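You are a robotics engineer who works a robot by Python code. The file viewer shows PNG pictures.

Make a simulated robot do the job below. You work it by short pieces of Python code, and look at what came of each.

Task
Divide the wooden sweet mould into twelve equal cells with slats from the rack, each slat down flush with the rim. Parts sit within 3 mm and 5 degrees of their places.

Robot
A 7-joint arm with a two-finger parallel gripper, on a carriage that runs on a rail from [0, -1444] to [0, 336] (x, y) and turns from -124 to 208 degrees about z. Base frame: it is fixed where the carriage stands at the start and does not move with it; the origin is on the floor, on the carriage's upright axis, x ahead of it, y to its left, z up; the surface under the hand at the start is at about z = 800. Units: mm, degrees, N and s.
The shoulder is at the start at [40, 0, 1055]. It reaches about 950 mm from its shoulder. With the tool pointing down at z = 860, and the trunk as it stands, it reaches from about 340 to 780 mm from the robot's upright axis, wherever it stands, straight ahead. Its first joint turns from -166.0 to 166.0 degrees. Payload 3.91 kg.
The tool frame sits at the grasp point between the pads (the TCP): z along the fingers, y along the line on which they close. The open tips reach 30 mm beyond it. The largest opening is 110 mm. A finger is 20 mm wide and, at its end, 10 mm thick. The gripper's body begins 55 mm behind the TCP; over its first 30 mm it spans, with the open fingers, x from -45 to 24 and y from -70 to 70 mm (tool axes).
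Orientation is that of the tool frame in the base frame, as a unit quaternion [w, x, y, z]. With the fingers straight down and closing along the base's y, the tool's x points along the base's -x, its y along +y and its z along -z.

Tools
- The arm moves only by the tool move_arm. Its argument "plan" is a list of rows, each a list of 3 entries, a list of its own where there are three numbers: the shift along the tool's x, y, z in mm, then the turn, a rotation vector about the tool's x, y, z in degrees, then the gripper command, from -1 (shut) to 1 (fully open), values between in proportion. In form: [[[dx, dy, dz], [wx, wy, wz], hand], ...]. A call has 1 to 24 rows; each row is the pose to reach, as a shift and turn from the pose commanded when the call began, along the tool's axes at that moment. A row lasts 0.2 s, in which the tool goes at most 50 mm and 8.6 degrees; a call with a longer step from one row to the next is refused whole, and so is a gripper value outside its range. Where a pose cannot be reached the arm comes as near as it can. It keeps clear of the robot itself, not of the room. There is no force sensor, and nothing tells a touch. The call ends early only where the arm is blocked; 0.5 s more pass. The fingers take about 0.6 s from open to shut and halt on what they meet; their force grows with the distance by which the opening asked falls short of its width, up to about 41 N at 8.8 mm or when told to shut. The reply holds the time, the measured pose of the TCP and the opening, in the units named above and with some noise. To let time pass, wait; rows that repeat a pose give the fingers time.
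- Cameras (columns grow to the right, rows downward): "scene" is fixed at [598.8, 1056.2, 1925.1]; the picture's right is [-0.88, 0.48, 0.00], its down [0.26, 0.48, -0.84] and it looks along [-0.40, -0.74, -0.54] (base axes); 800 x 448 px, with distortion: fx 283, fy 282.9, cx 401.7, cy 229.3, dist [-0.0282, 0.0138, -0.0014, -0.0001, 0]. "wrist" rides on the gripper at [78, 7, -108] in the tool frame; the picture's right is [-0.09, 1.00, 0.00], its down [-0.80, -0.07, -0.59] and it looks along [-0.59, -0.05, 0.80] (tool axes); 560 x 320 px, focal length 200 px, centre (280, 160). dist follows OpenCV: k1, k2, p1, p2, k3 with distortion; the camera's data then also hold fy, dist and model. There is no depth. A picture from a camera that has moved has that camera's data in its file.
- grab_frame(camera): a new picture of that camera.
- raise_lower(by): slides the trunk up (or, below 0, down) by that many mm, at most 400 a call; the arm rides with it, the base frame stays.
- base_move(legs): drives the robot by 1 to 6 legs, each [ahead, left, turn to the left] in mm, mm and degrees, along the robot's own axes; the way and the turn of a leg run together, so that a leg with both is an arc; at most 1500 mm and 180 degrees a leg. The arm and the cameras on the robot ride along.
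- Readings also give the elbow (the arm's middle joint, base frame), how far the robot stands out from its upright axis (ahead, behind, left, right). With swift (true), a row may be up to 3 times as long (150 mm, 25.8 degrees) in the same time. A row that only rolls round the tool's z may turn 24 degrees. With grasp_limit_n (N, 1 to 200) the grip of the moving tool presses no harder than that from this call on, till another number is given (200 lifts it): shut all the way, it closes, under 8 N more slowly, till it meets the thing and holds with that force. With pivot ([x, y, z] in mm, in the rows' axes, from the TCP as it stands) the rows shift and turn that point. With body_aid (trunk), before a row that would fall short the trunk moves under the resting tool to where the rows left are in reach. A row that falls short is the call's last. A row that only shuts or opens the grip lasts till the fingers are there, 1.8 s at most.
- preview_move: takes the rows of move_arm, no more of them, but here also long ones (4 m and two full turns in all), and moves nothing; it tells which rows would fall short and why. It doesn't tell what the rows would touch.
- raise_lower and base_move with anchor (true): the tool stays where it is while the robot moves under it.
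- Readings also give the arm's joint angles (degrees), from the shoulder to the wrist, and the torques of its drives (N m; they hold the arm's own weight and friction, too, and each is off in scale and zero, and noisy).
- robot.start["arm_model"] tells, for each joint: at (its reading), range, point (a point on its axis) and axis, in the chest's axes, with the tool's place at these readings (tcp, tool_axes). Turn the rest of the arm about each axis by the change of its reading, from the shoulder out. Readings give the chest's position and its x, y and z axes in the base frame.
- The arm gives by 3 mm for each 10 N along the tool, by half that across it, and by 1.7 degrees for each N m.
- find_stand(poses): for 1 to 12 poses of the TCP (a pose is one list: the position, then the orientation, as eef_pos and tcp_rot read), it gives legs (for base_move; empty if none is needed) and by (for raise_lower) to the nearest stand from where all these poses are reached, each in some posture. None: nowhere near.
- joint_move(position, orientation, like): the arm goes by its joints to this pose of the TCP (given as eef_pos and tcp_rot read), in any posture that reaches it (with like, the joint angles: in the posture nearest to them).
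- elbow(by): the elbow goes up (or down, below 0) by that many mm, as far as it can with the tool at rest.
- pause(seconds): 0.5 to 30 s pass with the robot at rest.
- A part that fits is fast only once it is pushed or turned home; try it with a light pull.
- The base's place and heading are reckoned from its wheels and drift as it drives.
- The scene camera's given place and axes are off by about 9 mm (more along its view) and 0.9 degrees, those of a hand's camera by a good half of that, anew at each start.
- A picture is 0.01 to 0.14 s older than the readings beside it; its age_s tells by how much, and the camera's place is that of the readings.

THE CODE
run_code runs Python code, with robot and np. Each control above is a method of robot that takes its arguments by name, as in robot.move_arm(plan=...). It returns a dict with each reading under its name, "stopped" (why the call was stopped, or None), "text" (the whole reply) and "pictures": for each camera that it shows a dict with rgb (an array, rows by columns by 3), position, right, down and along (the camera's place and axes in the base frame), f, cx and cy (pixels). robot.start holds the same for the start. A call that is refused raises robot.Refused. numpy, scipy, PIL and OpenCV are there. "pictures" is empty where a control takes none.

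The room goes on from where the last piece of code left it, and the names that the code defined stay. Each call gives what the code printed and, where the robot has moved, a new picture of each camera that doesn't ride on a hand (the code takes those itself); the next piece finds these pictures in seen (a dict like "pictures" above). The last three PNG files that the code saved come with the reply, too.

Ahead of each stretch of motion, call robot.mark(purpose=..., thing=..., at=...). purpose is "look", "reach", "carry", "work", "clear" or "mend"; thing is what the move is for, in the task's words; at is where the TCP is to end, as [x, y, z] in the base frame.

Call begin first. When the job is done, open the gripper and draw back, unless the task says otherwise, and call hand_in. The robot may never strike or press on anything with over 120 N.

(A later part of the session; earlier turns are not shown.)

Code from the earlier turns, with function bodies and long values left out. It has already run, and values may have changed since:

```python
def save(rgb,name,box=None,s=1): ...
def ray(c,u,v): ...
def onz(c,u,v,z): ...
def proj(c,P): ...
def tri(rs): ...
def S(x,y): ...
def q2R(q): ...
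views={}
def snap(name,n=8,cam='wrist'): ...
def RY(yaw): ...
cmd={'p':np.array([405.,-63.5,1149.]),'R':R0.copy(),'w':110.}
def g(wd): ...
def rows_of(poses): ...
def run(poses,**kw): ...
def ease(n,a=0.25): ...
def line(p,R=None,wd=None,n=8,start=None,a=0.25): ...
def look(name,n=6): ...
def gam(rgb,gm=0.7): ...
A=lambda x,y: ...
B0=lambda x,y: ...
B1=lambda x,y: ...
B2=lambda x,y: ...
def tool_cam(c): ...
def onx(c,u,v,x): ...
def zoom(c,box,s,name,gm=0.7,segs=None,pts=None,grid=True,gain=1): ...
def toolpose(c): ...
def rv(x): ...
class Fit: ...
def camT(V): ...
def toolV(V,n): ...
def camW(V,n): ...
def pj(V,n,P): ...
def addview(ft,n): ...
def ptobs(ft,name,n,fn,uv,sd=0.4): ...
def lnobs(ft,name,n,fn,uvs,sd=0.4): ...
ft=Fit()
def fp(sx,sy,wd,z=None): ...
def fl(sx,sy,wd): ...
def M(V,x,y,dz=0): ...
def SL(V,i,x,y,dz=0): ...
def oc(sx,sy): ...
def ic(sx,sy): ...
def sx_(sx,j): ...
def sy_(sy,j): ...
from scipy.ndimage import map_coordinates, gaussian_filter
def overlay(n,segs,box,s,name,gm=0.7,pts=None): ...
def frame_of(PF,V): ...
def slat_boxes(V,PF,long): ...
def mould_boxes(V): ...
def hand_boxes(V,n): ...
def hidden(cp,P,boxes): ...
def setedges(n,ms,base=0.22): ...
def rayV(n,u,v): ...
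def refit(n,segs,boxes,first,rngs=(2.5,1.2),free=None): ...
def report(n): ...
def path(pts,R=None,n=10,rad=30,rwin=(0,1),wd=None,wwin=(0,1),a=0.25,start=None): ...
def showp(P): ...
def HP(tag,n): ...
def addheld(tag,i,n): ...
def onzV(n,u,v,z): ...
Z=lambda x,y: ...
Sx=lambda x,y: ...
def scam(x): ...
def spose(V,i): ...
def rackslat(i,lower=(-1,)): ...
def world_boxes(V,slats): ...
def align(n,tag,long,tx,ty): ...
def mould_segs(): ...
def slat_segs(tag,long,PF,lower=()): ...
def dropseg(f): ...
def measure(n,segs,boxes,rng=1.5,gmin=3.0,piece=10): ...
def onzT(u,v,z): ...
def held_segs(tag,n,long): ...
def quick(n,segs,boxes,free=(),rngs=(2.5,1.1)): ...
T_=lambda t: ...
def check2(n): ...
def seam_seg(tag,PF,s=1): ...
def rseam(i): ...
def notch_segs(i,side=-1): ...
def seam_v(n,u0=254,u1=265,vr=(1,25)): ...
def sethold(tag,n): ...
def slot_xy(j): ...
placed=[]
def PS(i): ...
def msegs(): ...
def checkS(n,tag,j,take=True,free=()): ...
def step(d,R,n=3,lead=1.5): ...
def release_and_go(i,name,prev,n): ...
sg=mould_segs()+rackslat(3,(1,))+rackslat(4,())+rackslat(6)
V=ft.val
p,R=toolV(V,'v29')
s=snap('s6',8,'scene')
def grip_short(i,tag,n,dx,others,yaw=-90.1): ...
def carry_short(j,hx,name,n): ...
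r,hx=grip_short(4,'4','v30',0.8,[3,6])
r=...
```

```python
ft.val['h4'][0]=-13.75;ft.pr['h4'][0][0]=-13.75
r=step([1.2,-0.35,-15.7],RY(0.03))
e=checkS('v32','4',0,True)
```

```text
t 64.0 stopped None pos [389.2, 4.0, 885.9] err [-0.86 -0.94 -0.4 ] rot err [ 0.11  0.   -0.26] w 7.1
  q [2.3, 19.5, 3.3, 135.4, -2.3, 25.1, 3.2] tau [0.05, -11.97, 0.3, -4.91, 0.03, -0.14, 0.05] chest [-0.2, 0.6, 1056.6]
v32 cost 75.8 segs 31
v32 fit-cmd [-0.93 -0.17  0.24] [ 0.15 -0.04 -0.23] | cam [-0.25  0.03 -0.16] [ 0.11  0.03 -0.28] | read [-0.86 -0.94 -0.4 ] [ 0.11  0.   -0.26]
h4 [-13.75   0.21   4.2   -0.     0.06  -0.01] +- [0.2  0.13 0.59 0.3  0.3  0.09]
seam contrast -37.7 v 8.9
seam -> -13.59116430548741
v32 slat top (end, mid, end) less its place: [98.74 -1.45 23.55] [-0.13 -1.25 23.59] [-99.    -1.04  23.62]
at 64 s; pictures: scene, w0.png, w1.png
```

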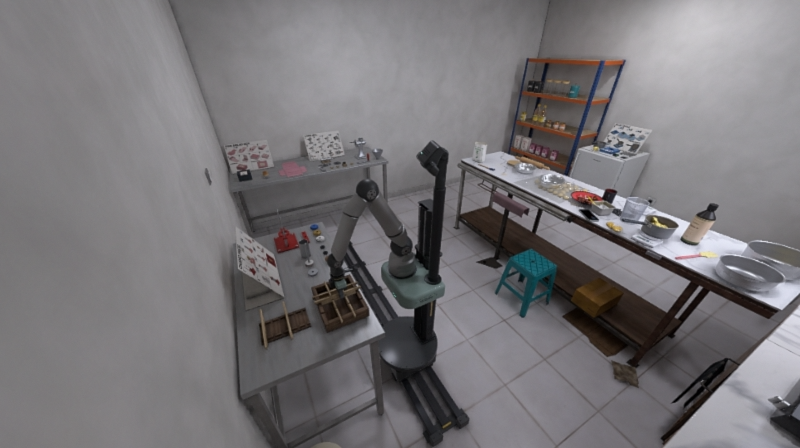

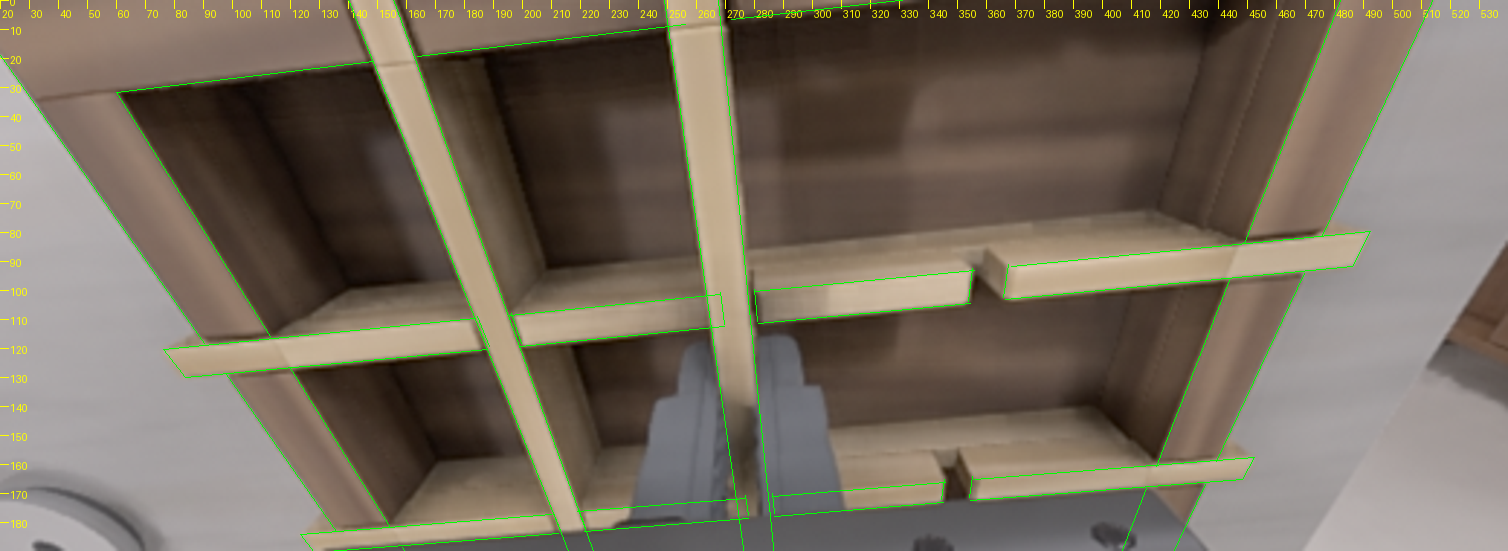

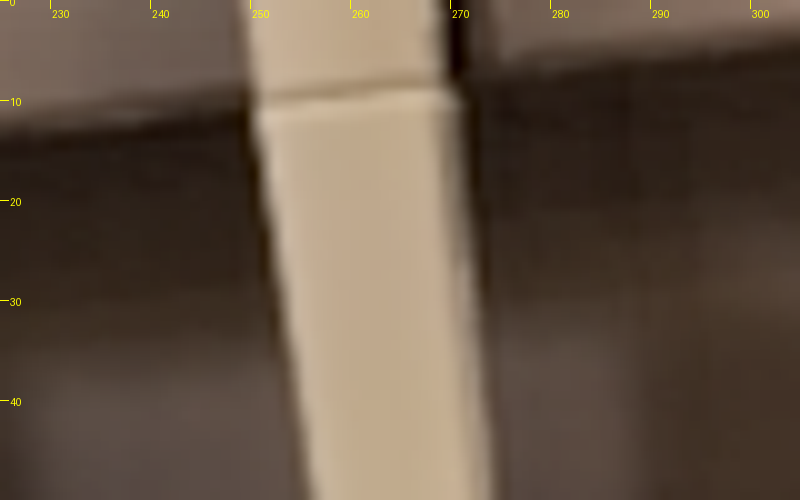

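```python
def seam_cmp(n,tag,i):
    V=ft.val;V.pop('_c',None);im=views[n]['rgb'].mean(2)
    def prof(PF,s):
        ys=np.arange(85,93,0.05);xs=np.linspace(-2.5,2.5,9)
        P=np.array([[PF(V,x,s*y,0) for x in xs] for y in ys]);uv=pj(V,n,P.reshape(-1,3))
        pr=map_coordinates(im,[uv[:,1]-.5,uv[:,0]-.5],order=3,mode='nearest').reshape(len(ys),-1).mean(1)
        k=12;d=pr[k:-k]-(pr[:-2*k]+pr[2*k:])/2;j=d.argmin();return PF(V,0,s*ys[k+j],0),d[j]
    a,ca=prof(HP(tag,n),1);b,cb=prof(PS(i),1)
    print(n,'held seam',a,round(ca,1),'seated seam',b,round(cb,1),'dx',round(a[0]-b[0],2));return a[0]-b[0]
seam_cmp('v31','4',11);dx=seam_cmp('v32','4',11)
zoom(views['v32'],(130,0,300,40),8,'w1.png');
```

```text
v31 held seam [312.     6.52 898.89] -40.1 seated seam [313.5 -55.8 859. ] -23.2 dx -1.5
v32 held seam [313.68   5.25 882.38] -39.5 seated seam [313.6 -55.8 859. ] -27.5 dx 0.08
at 64 s; pictures: w1.png
```

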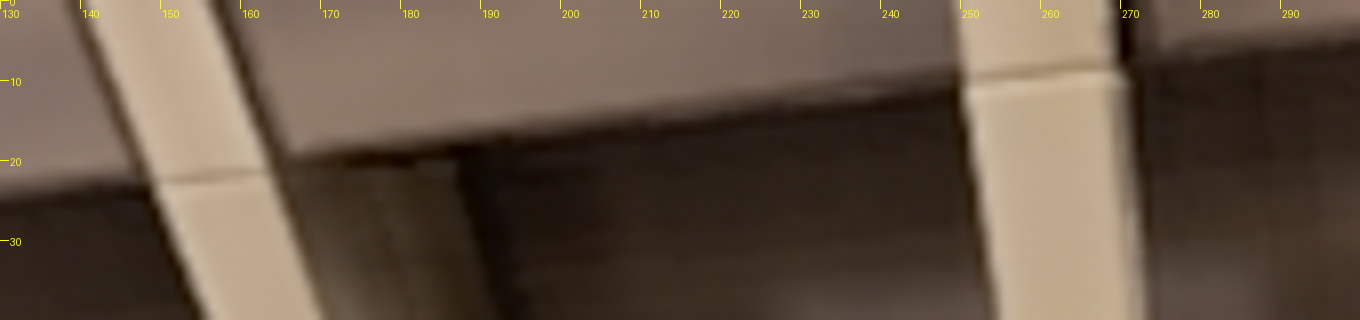

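```python
r=step([-0.3,0.9,-8.5],RY(0.12),n=3,lead=0.5)
e=checkS('v33','4',0,True);seam_cmp('v33','4',11)
```

```text
t 65.2 stopped None pos [389.7, 5.5, 877.3] err [-0.06 -0.34 -0.5 ] rot err [ 0.11  0.   -0.01] w 7.1
  q [2.1, 20.9, 3.2, 135.5, -2.6, 23.7, 3.1] tau [-0.09, -12.47, 0.47, -4.68, 0.01, -0.02, 0.08] chest [-0.2, 0.6, 1056.6]
v33 cost 79.2 segs 31
v33 fit-cmd [-0.66 -0.33  0.15] [ 0.16 -0.04  0.17] | cam [-0.13 -0.08 -0.03] [ 0.05 -0.05  0.14] | read [-0.06 -0.34 -0.5 ] [ 0.11  0.   -0.01]
h4 [-13.75   0.18   4.18  -0.     0.05   0.01] +- [0.2  0.12 0.59 0.3  0.3  0.09]
seam contrast -38.7 v 8.9
seam -> -13.591484036182862
v33 slat top (end, mid, end) less its place: [98.71  0.19 14.99] [-0.16 -0.42 15.01] [-99.03  -1.03  15.04]
v33 held seam [313.65   5.33 873.8 ] -40.5 seated seam [313.55 -55.8  859.  ] -31.1 dx 0.1
at 65 s; pictures: scene, w0.png, w1.png
```

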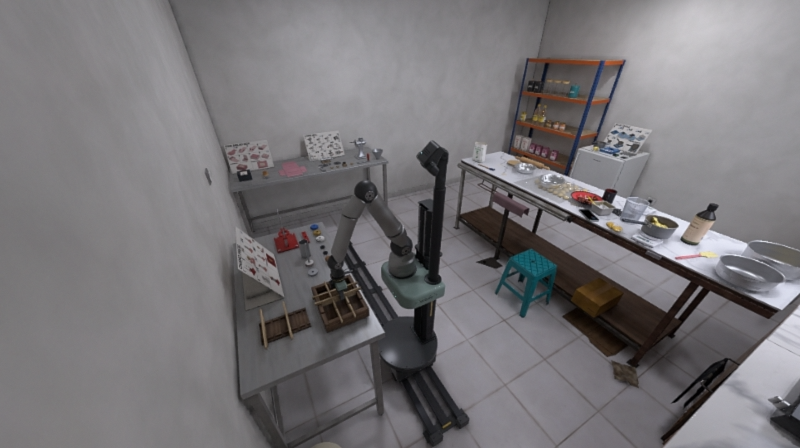

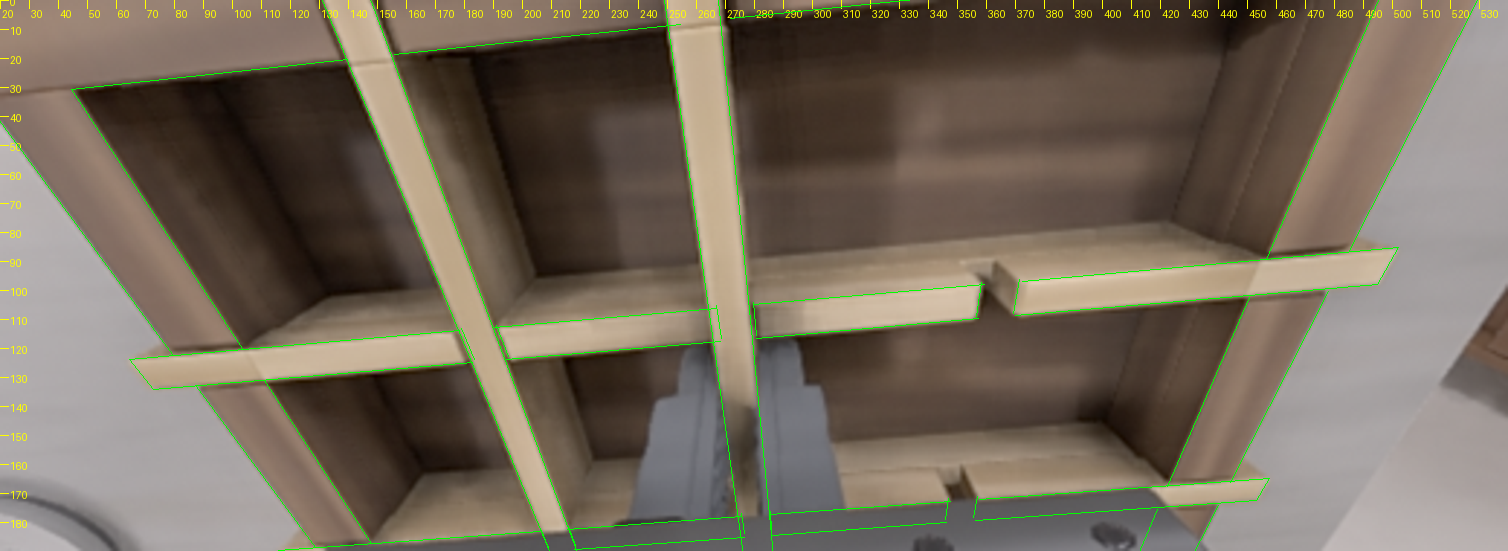

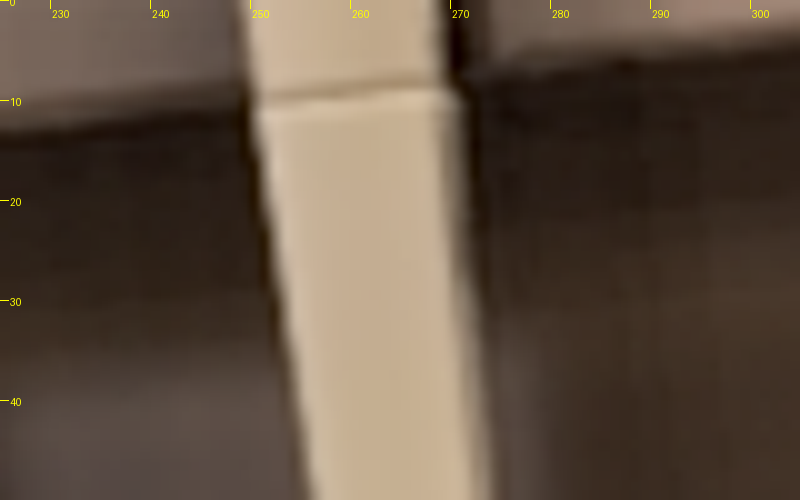

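```python
r=step([-0.1,0.35,-15.2],RY(-0.15),n=4,lead=0.7)
e=checkS('v34','4',0,True,['s9','s10','s11']);seam_cmp('v34','4',11)
```

```text
t 66.4 stopped None pos [389.3, 5.5, 864.1] err [-0.36 -0.69  1.5 ] rot err [ 0.11 -0.    0.04] w 7.1
  q [1.5, 23.2, 2.8, 135.7, -2.8, 21.3, 3.9] tau [-0.27, -13.56, 0.18, -3.68, 0.13, -0.07, 0.15] chest [-0.1, 0.6, 1056.6]
v34 cost 58.0 segs 32
v34 fit-cmd [-0.68  0.16  0.84] [ 0.14 -0.01 -0.07] | cam [-1.11  1.1   1.18] [ 0.07  0.01 -0.1 ] | read [-0.36 -0.69  1.5 ] [ 0.11 -0.    0.04]
h4 [-13.75   0.19   4.19  -0.     0.08  -0.05] +- [0.2  0.13 0.59 0.3  0.3  0.09]
s9 [435.85   6.1   -0.07 858.8    0.  ] +- [0.5 1.  0.2 1.5 1.5]
s10 [370.3    6.25  -0.05 858.89   0.  ] +- [0.08 0.13 0.04 0.16 1.5 ]
s11 [402.5  -56.19  89.89 858.56   0.  ] +- [1.   0.37 0.07 0.57 1.5 ]
seam contrast -38.2 v 8.9
seam -> -13.591354495813931
v34 slat top (end, mid, end) less its place: [98.59  0.13  0.36] [-0.28  0.31  0.49] [-99.15   0.49   0.61]
v34 held seam [313.53   6.77 859.36] -39.8 seated seam [313.7  -56.03 858.56] -35.2 dx -0.16
at 66 s; pictures: scene, w0.png, w1.png
```

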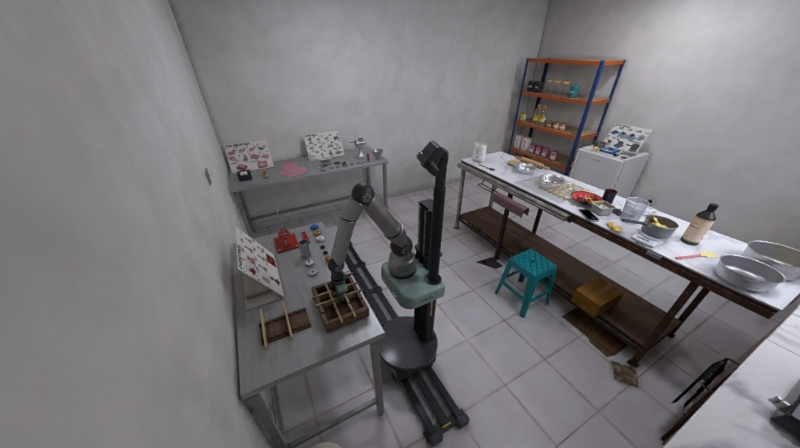

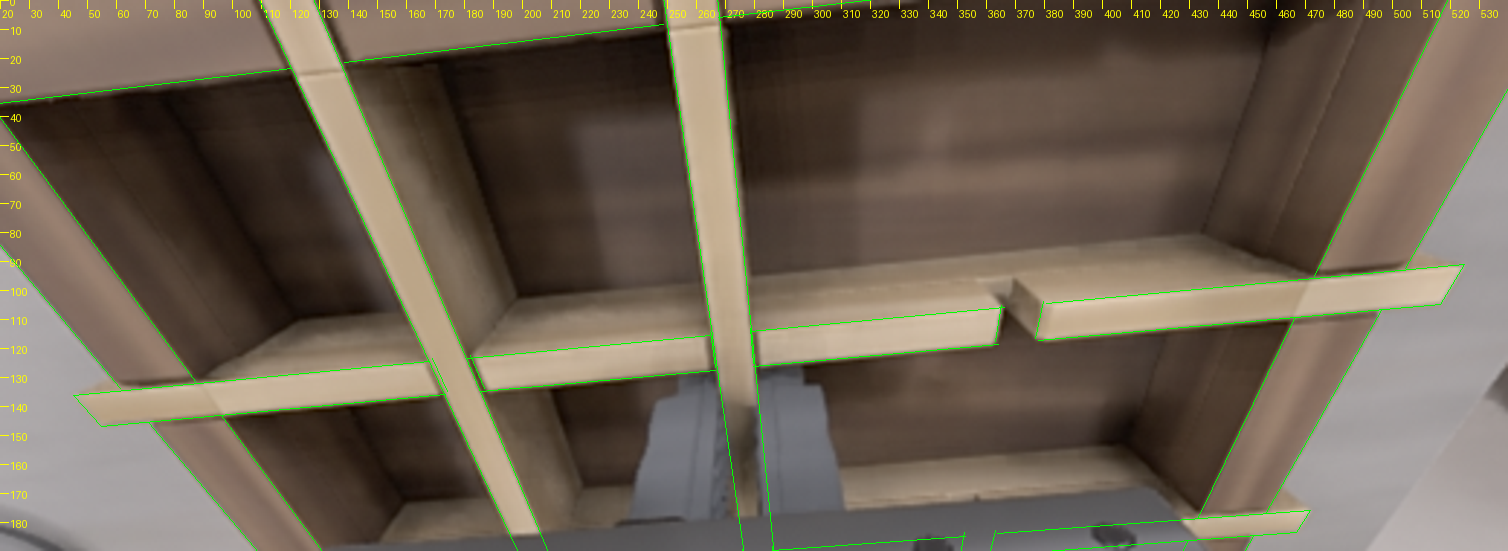

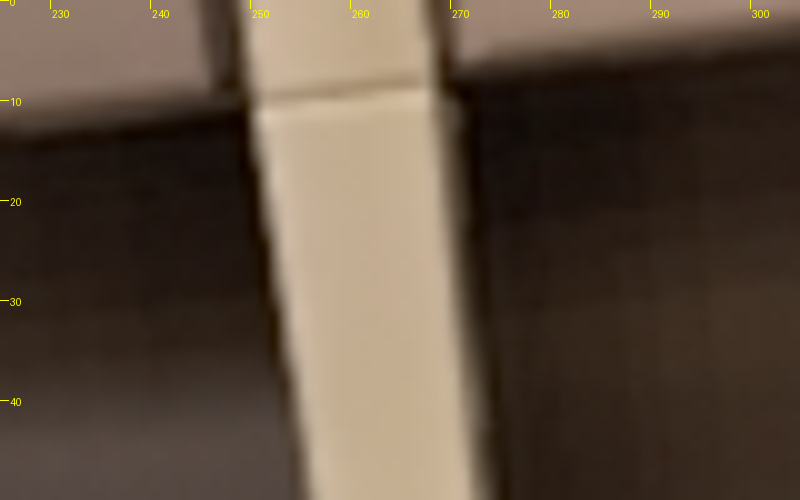

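```python
s=spose(ft.val,6);print(s)
o,d=rayV('v29',480,70);print('table far edge',onzV('v29',478,60,800),onzV('v29',440,150,800))
pv=robot.preview_move(plan=rows_of([([600,10,915],RY(-50),20),([s[0]+.6,19.5,915],RY(-90),20),([s[0]+1.5,19.5,847],RY(-90),20),([s[0]+1.5,19.5,926],RY(-90),20)]))
print(pv['text'])
if 'every row is in reach' in pv['text']:
    r=release_and_go(6,'third short slat','second short slat',18)
    ft.par('s12',[402.6,6.3,89.93,858.8,0],[1,.6,.2,1.5,1.5]);placed.append(12)
    c=look('v35');addview(ft,'v35')
    sg=mould_segs()+rackslat(3,(1,))+rackslat(6,())
    quick('v35',sg,lambda V:world_boxes(V,[3,6,9,10]),['o6'],rngs=(3,1.5,1.0))
    V=ft.val;p,R=toolV(V,'v35');print('slat in tool',[R.T@(SL(V,6,0,y)-p) for y in(-100,0,100)],spose(V,6))
    overlay('v35',sg+rseam(3)+rseam(6),(0,0,560,190),2.8,'w0.png');
    s=snap('s7',8,'scene');zoom(s,(230,240,380,360),7,'s0.png',gain=1.5,gm=0.8);
```

```text
[767.49   5.48  -0.12 842.29   0.  ]
table far edge [879.98  42.18 800.  ] [883.14 -56.06 800.  ]
every row is in reach
t 67.0 stopped None pos [389.2, 5.5, 864.1] err [-0.46 -0.69  1.5 ] rot err [ 0.11 -0.11  0.04] w 21.8
  q [1.5, 23.2, 2.8, 135.7, -2.8, 21.2, 3.9] tau [-0.02, -13.2, 0.27, -3.81, 0.08, 0.05, 0.1] chest [-0.2, 0.6, 1056.6]
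[767.49   5.48  -0.12 842.29   0.  ]
t 71.1 stopped None pos [767.0, 19.2, 887.9] err [-1.09  0.12 -0.1 ] rot err [-0.24  0.08  0.02] w 21.2
  q [-6.3, 70.5, -16.2, 35.4, 15.5, 75.3, 86.8] tau [-0.05, -27.57, -1.34, -7.53, 0.03, -0.11, 0.06] chest [-0.2, 0.6, 1056.6]
v35 cost 50.8 segs 22
v35 fit-cmd [-1.36 -1.06 -0.83] [-0.26  0.02 -0.01] | cam [-1.81 -1.27  0.28] [-0.42 -0.04  0.02] | read [-1.09  0.12 -0.1 ] [-0.24  0.08  0.02]
slat in tool [array([-112.3 ,    1.42,   45.39]), array([-12.3 ,   1.3 ,  44.94]), array([87.7 ,  1.18, 44.48])] [767.99   5.51  -0.05 842.29   0.  ]
at 71 s; pictures: scene, w0.png, s0.png
```

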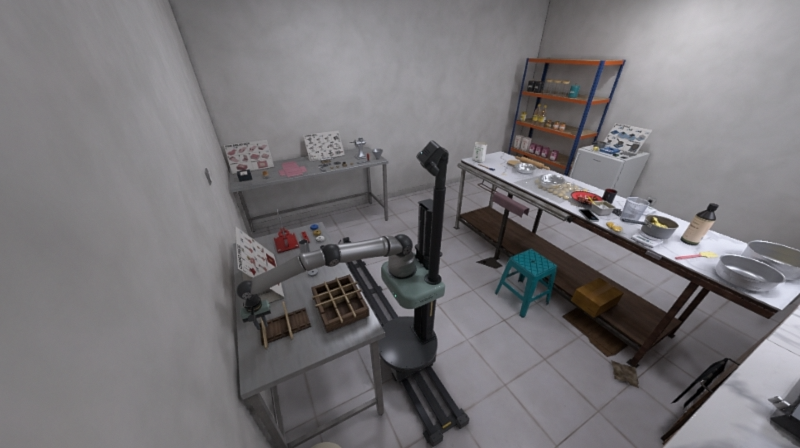

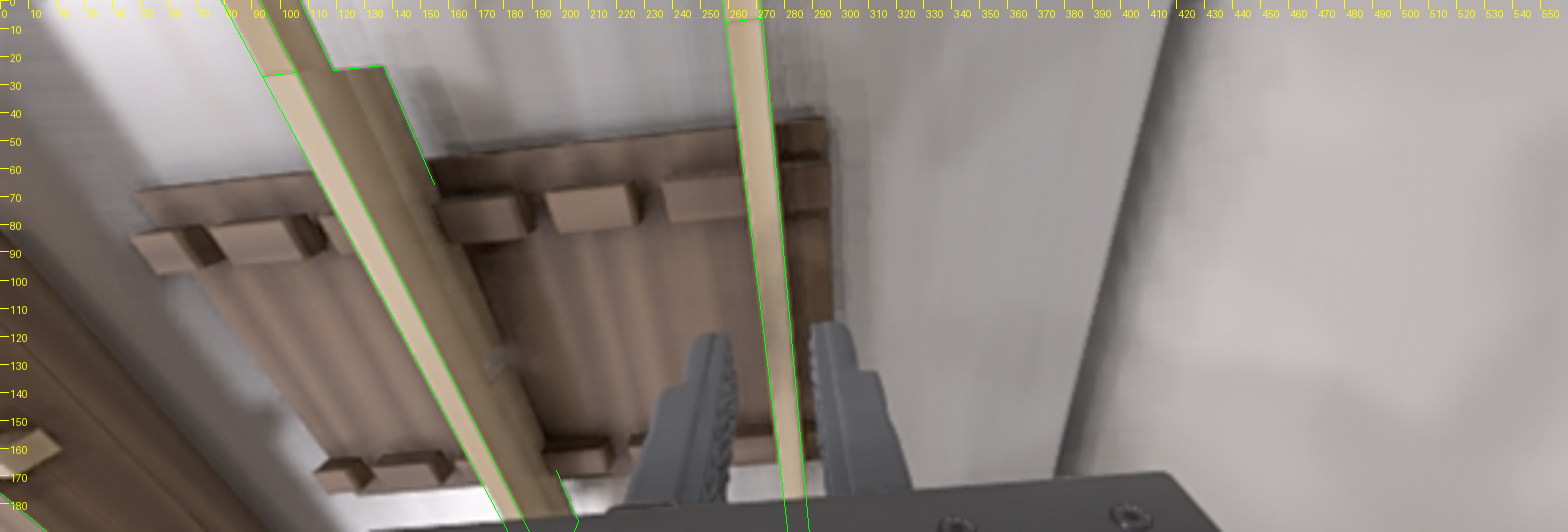

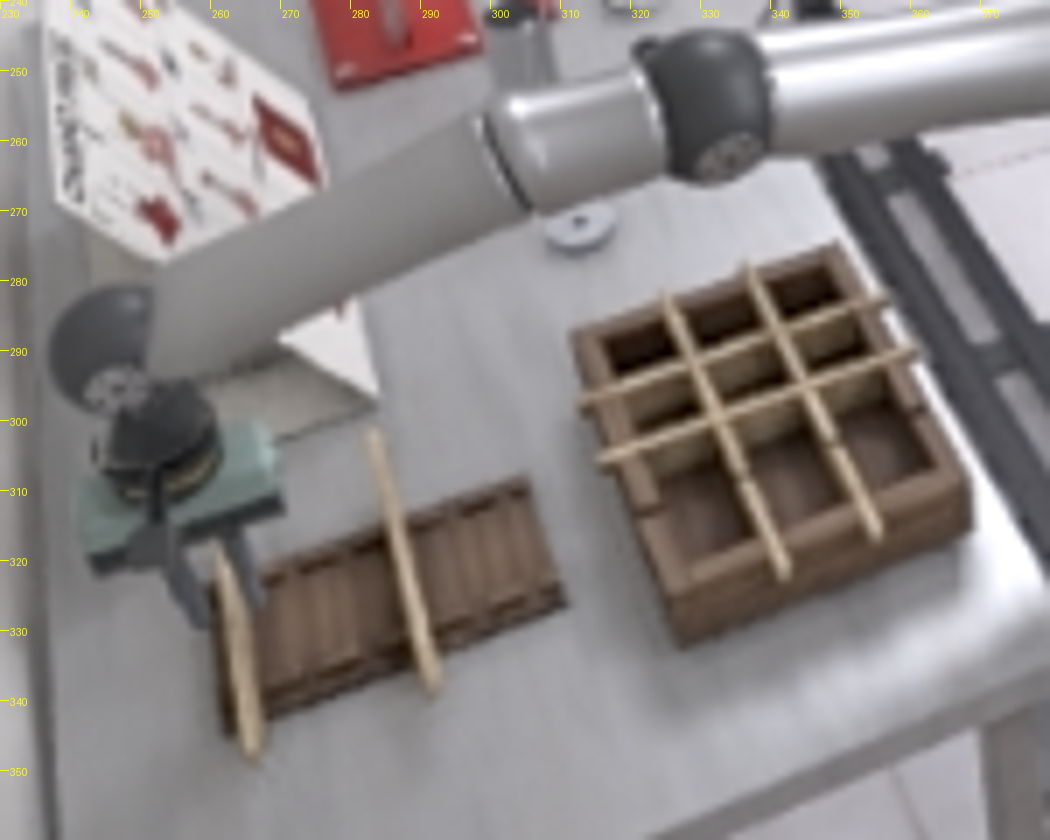

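```python
def grip_short(i,tag,n,dx,others,yaw=-90.1,dy=0):
    Rg=RY(yaw);pg=np.array([cmd['p'][0]+dx,cmd['p'][1]+dy,847.0])
    r=run(line(pg,Rg,20,n=4,a=0.4)+[(pg,Rg,20),(pg,Rg,0)])
    look(n);addview(ft,n)
    S_=mould_segs()+sum([rackslat(k,(1,) if k<i else (-1,)) for k in others],[])
    quick(n,S_,lambda V:world_boxes(V,others+[i]),[],rngs=(3,1.5,1.0));addheld(tag,i,n)
    hx=sethold(tag,n);zoom(views[n],(225,0,305,50),10,'w2.png')
    return r,hx
r,hx=grip_short(6,'5','v36',0.7,[3],yaw=-90.05,dy=0.7)
if 5<r['width']<9.5 and -17<hx<-10 and abs(hx-ft.val['h5'][0])<1:
    t=slot_xy(1);p0=cmd['p'].copy();x=t[0]+hx+0.5;y=t[1]-0.6
    P=path([[p0[0],p0[1],926],[x,y,926],[x,y,902]],RY(-0.05),n=21,rad=[32,20],rwin=(.24,.9),a=0.25)
    print('max x of slat ends',max((p+R@np.array([-135,0,0]))[0] for p,R,_ in P))
    robot.mark(purpose='carry',thing='third short slat',at=[round(x,1),round(y,1),863])
    r=run(P)
    if r['width']>5: e=checkS('v37','5',1,True,['s9','s10','s11','s12']);seam_cmp('v37','5',12)
```

```text
t 72.7 stopped None pos [767.1, 20.9, 846.0] err [-1.69  1.12 -1.  ] rot err [-0.32  0.    0.05] w 7.1
  q [-6.3, 73.8, -15.8, 35.2, 15.7, 72.3, 86.9] tau [0.07, -27.95, -1.45, -7.47, 0.03, -0.03, 0.06] chest [-0.2, 0.6, 1056.6]
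v36 cost 77.1 segs 8
v36 fit-cmd [-1.76  0.53 -1.48] [-0.21  0.07  0.1 ] | cam [-0.41  2.48  0.23] [-0.23  0.09  0.09] | read [-1.69  1.12 -1.  ] [-0.32  0.    0.05]
held offset [-14.78   0.95   3.29] dir [ 1.  0. -0.]
seam contrast -10.9 v 12.0
seam gives -14.758707587346535 rack gives -14.78336380018772
max x of slat ends 768.6686735270432
t 77.2 stopped None pos [387.4, 66.8, 903.1] err [-1.43 -0.74  1.1 ] rot err [0.11 0.11 0.05] w 7.1
  q [-7.9, 17.6, 3.3, 134.0, -2.0, 28.5, 12.6] tau [0.35, -12.88, 0.14, -4.61, 0.09, -0.01, 0.02] chest [-0.1, 0.6, 1056.6]
v37 cost 70.1 segs 47
v37 fit-cmd [-0.47 -0.11  0.67] [0.01 0.05 0.16] | cam [ 1.02 -0.09  1.69] [-0.02  0.09  0.12] | read [-1.43 -0.74  1.1 ] [0.11 0.11 0.05]
h5 [-14.76   0.33   3.38  -0.     0.21  -0.  ] +- [0.2  0.13 0.59 0.3  0.3  0.09]
s9 [435.17   5.59   0.05 858.7   -0.  ] +- [0.25 0.22 0.07 0.34 1.5 ]
s10 [370.     5.82   0.02 858.97   0.  ] +- [0.1  0.16 0.04 0.28 1.5 ]
s11 [402.5  -55.32  89.94 859.54   0.  ] +- [1.   0.54 0.08 0.64 1.5 ]
s12 [402.6    6.5   89.85 858.63  -0.  ] +- [1.   0.37 0.06 0.81 1.5 ]
seam contrast -40.7 v 11.1
seam -> -14.42229377767066
v37 slat top (end, mid, end) less its place: [98.9  -0.02 40.07] [ 0.03 -0.34 40.51] [-98.84  -0.67  40.96]
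v37 held seam [313.76  67.61 899.68] -42.1 seated seam [313.35   6.74 858.63] -25.6 dx 0.41
at 77 s; pictures: scene, w2.png, w0.png, w1.png
```

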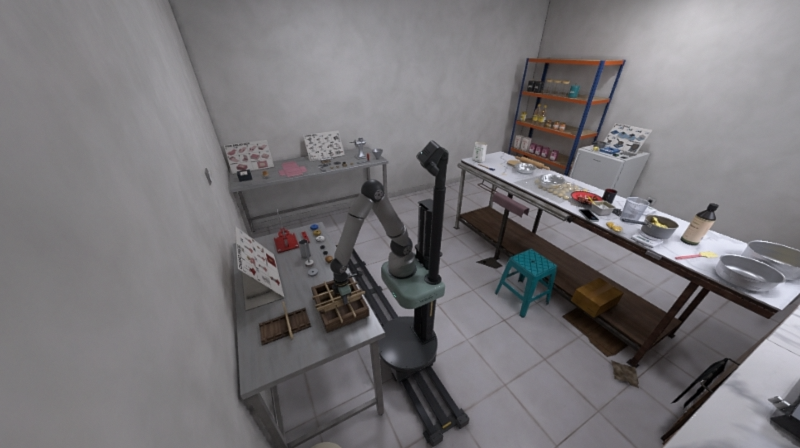

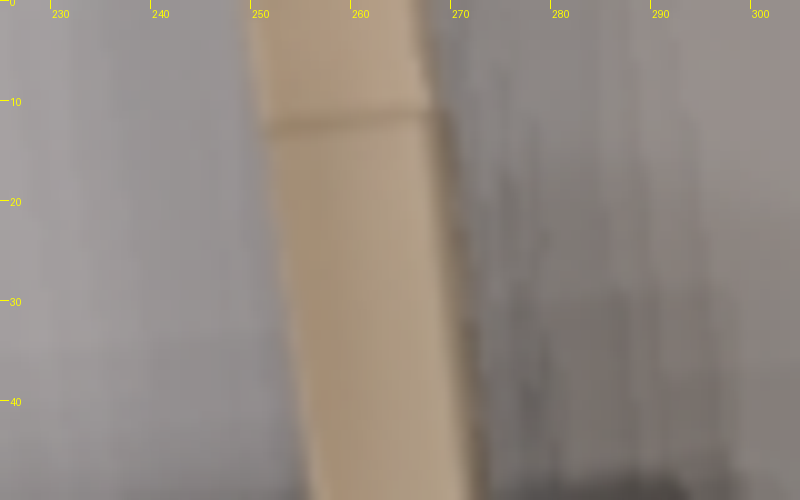

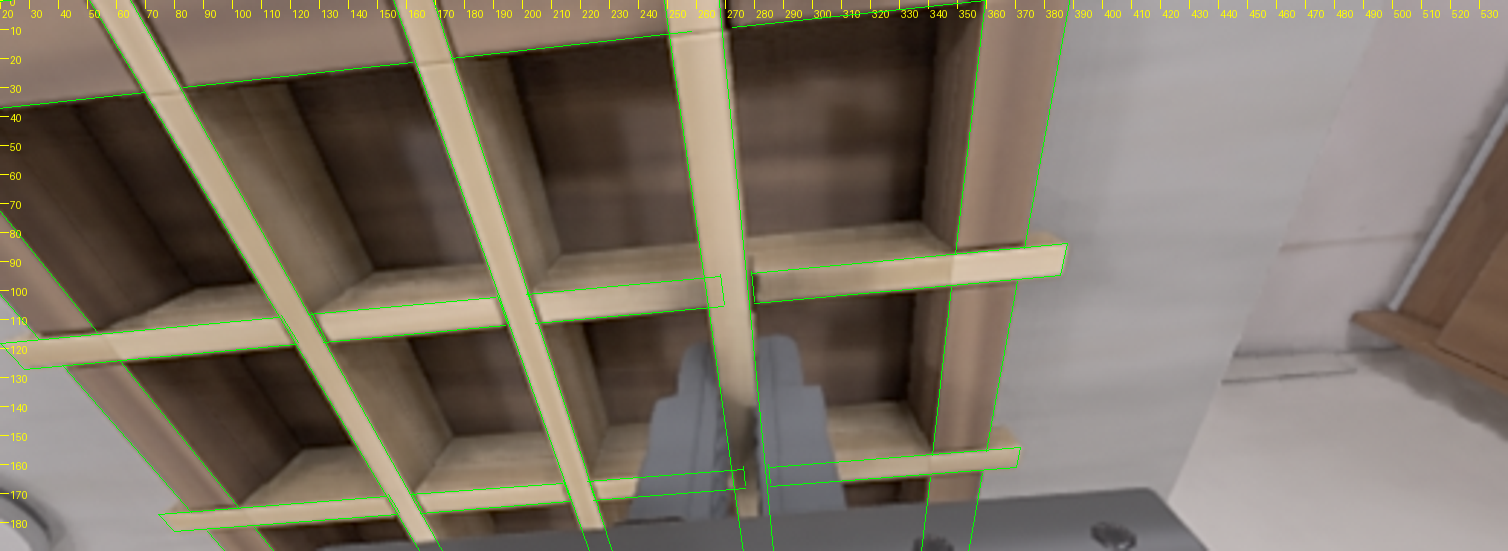

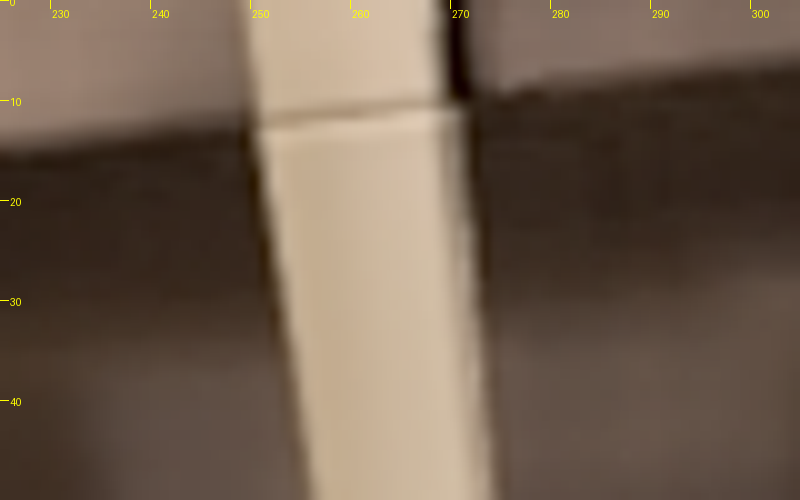

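```python
ft.val['h5'][0]=-14.6;ft.pr['h5'][0][0]=-14.6
r=step([-0.25,0.2,-16.0],rv([0,-0.2,0])@RY(-0.2))
e=checkS('v38','5',1,True);dx=seam_cmp('v38','5',12)
```

```text
t 78.4 stopped None pos [389.3, 68.5, 885.5] err [ 0.72  0.76 -0.5 ] rot err [0.11 0.31 0.2 ] w 7.1
  q [-8.3, 20.0, 3.1, 134.4, -2.3, 25.7, 13.2] tau [-0.33, -12.27, -0.06, -4.57, -0.01, -0.04, 0.1] chest [-0.1, 0.6, 1056.6]
v38 cost 70.0 segs 38
v38 fit-cmd [-0.64  1.05  0.34] [0.02 0.3  0.25] | cam [-0.86  0.41  0.69] [0.08 0.35 0.19] | read [ 0.72  0.76 -0.5 ] [0.11 0.31 0.2 ]
h5 [-14.6    0.31   3.37  -0.     0.21   0.01] +- [0.2  0.13 0.59 0.3  0.3  0.09]
seam contrast -40.5 v 11.1
seam -> -14.422414161472176
v38 slat top (end, mid, end) less its place: [98.32  1.17 23.66] [-0.55  0.97 24.18] [-99.42   0.77  24.71]
v38 held seam [313.33  69.04 883.42] -41.8 seated seam [313.35   6.74 858.63] -30.3 dx -0.02
at 78 s; pictures: scene, w0.png, w1.png
```

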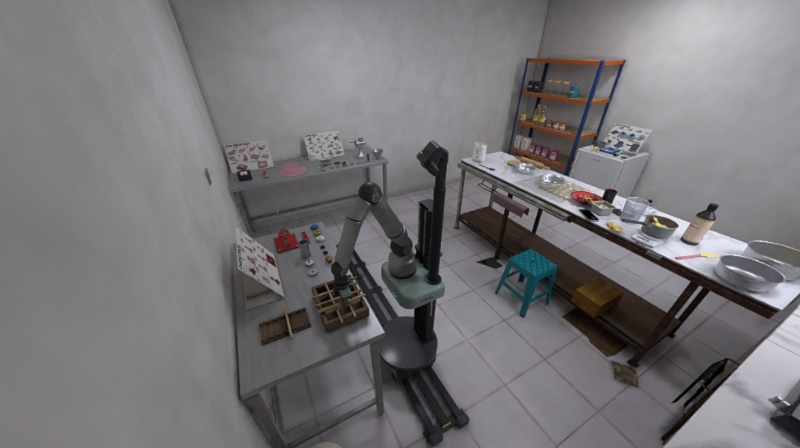

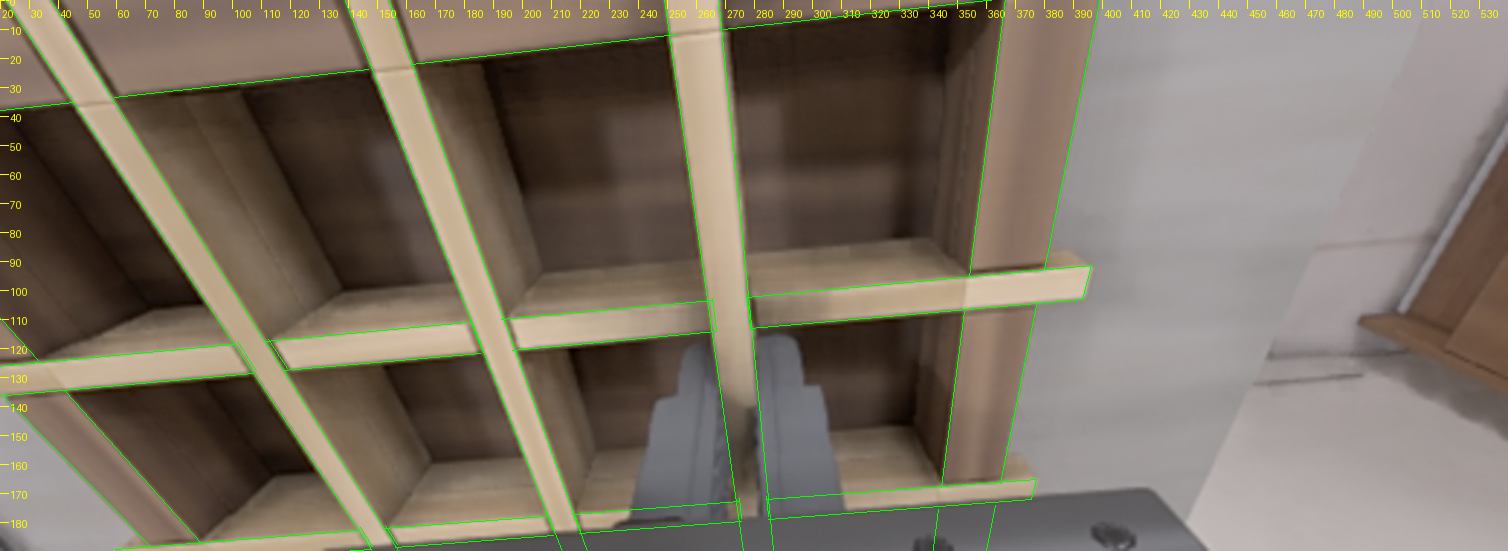

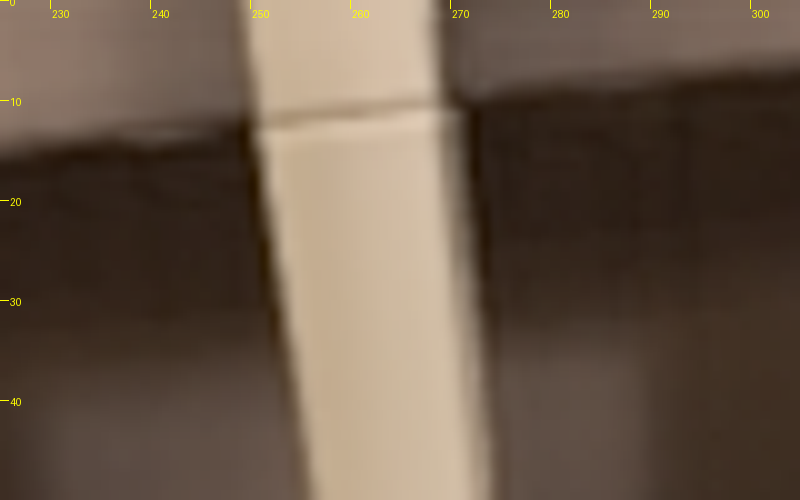

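```python
r=step([0.2,-0.8,-9.0],rv([0,-0.35,0])@RY(-0.25),n=3,lead=0.5)
e=checkS('v39','5',1,True);dx=seam_cmp('v39','5',12)
```

```text
t 79.3 stopped None pos [388.5, 67.5, 879.1] err [-0.28  0.56  2.1 ] rot err [-0.23 -0.22 -0.09] w 7.1
  q [-8.9, 21.0, 2.4, 134.8, -2.9, 23.7, 14.2] tau [0.11, -11.36, -0.25, -3.99, -0.05, 0.13, 0.15] chest [-0.4, 0.6, 1056.7]
v39 cost 51.4 segs 37
v39 fit-cmd [-0.57  0.68  2.  ] [-0.22 -0.13 -0.14] | cam [-0.08  1.97  2.02] [-0.2  -0.15 -0.13] | read [-0.28  0.56  2.1 ] [-0.23 -0.22 -0.09]
h5 [-14.6    0.29   3.36  -0.     0.22  -0.03] +- [0.2  0.13 0.59 0.3  0.3  0.09]
seam contrast -40.7 v 11.1
seam -> -14.422504320820707
v39 slat top (end, mid, end) less its place: [98.62 -0.84 17.44] [-0.24 -0.34 17.  ] [-99.11   0.16  16.55]
v39 held seam [313.64  68.36 875.36] -42.1 seated seam [313.3    6.74 858.63] -33.0 dx 0.34
at 79 s; pictures: scene, w0.png, w1.png
```

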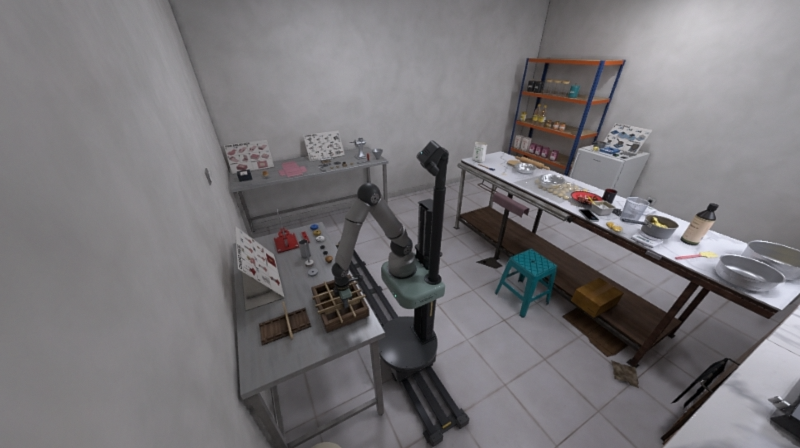

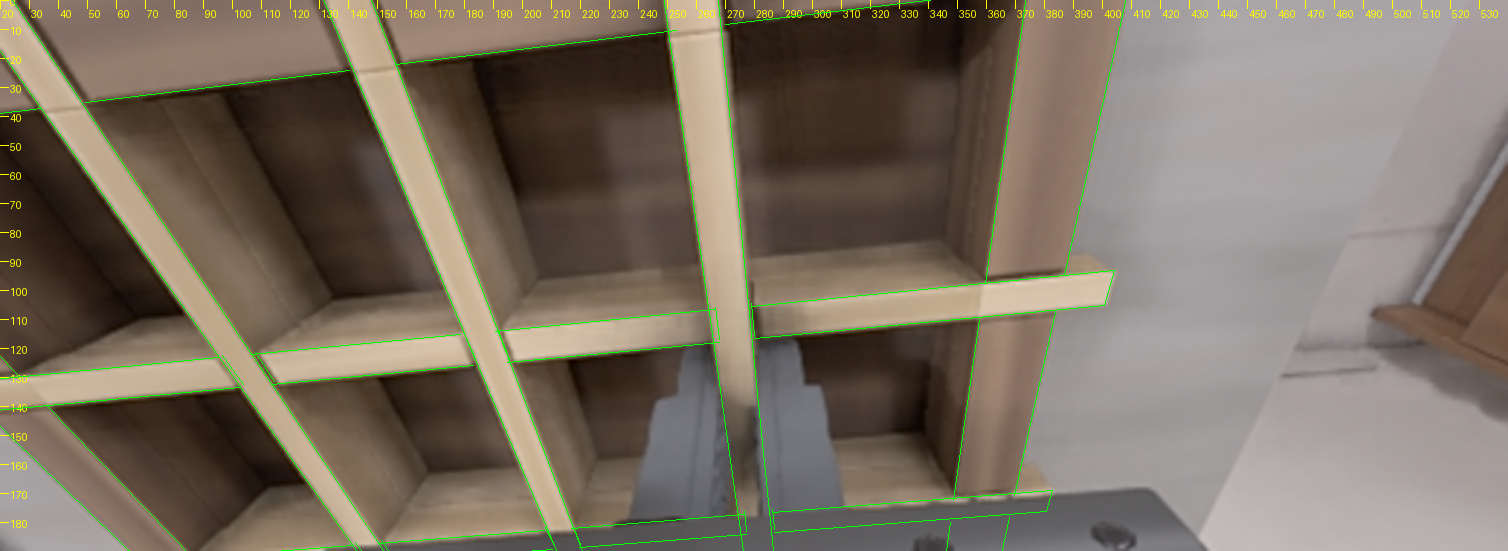

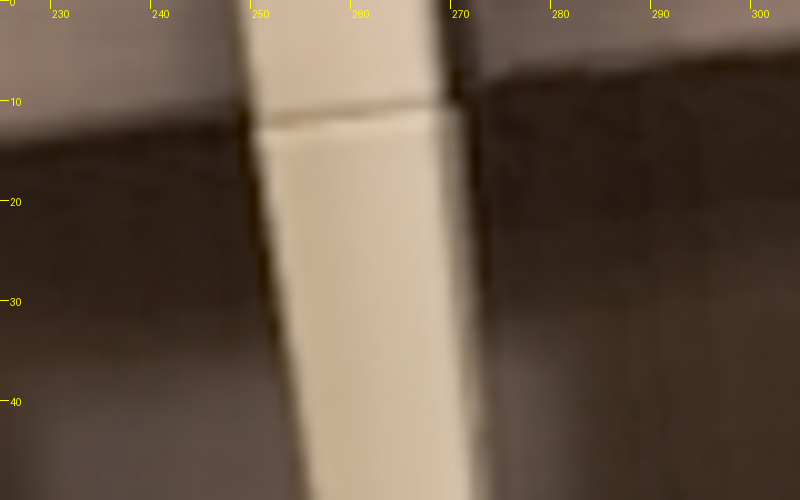

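```python
Rr=rv([0,-0.12,0])@RY(-0.05);p0=cmd['p'].copy()
r=run([(p0+[-0.5,0.2,0.3],Rr,0),(p0+[-0.5,0.2,-1.5],Rr,0),(p0+[-0.5,0.2,-4.0],Rr,0)])
e=checkS('v40','5',1,True);dx=seam_cmp('v40','5',12)
```

```text
t 80.1 stopped None pos [388.1, 68.1, 876.1] err [-0.18  0.96  3.1 ] rot err [0.11 0.01 0.16] w 7.1
  q [-8.1, 21.7, 3.0, 134.8, -2.5, 23.5, 13.1] tau [0.85, -9.82, -1.2, -2.48, -0.21, 0.3, 0.05] chest [-0.4, 0.8, 1056.7]
v40 cost 179.8 segs 37
v40 fit-cmd [-0.45  0.57  1.99] [-0.16  0.23  0.04] | cam [0.75 0.52 1.64] [0.13 0.01 0.2 ] | read [-0.18  0.96  3.1 ] [0.11 0.01 0.16]
h5 [-14.6    0.31   3.37  -0.     0.22  -0.03] +- [0.2  0.13 0.59 0.3  0.3  0.09]
seam contrast -40.3 v 11.1
seam -> -14.422416148073836
v40 slat top (end, mid, end) less its place: [98.21  0.03 12.25] [-0.66 -0.13 12.82] [-99.53  -0.29  13.4 ]
v40 held seam [313.22  67.97 872.1 ] -41.8 seated seam [313.4    6.74 858.63] -34.4 dx -0.18
at 80 s; pictures: scene, w0.png, w1.png
```

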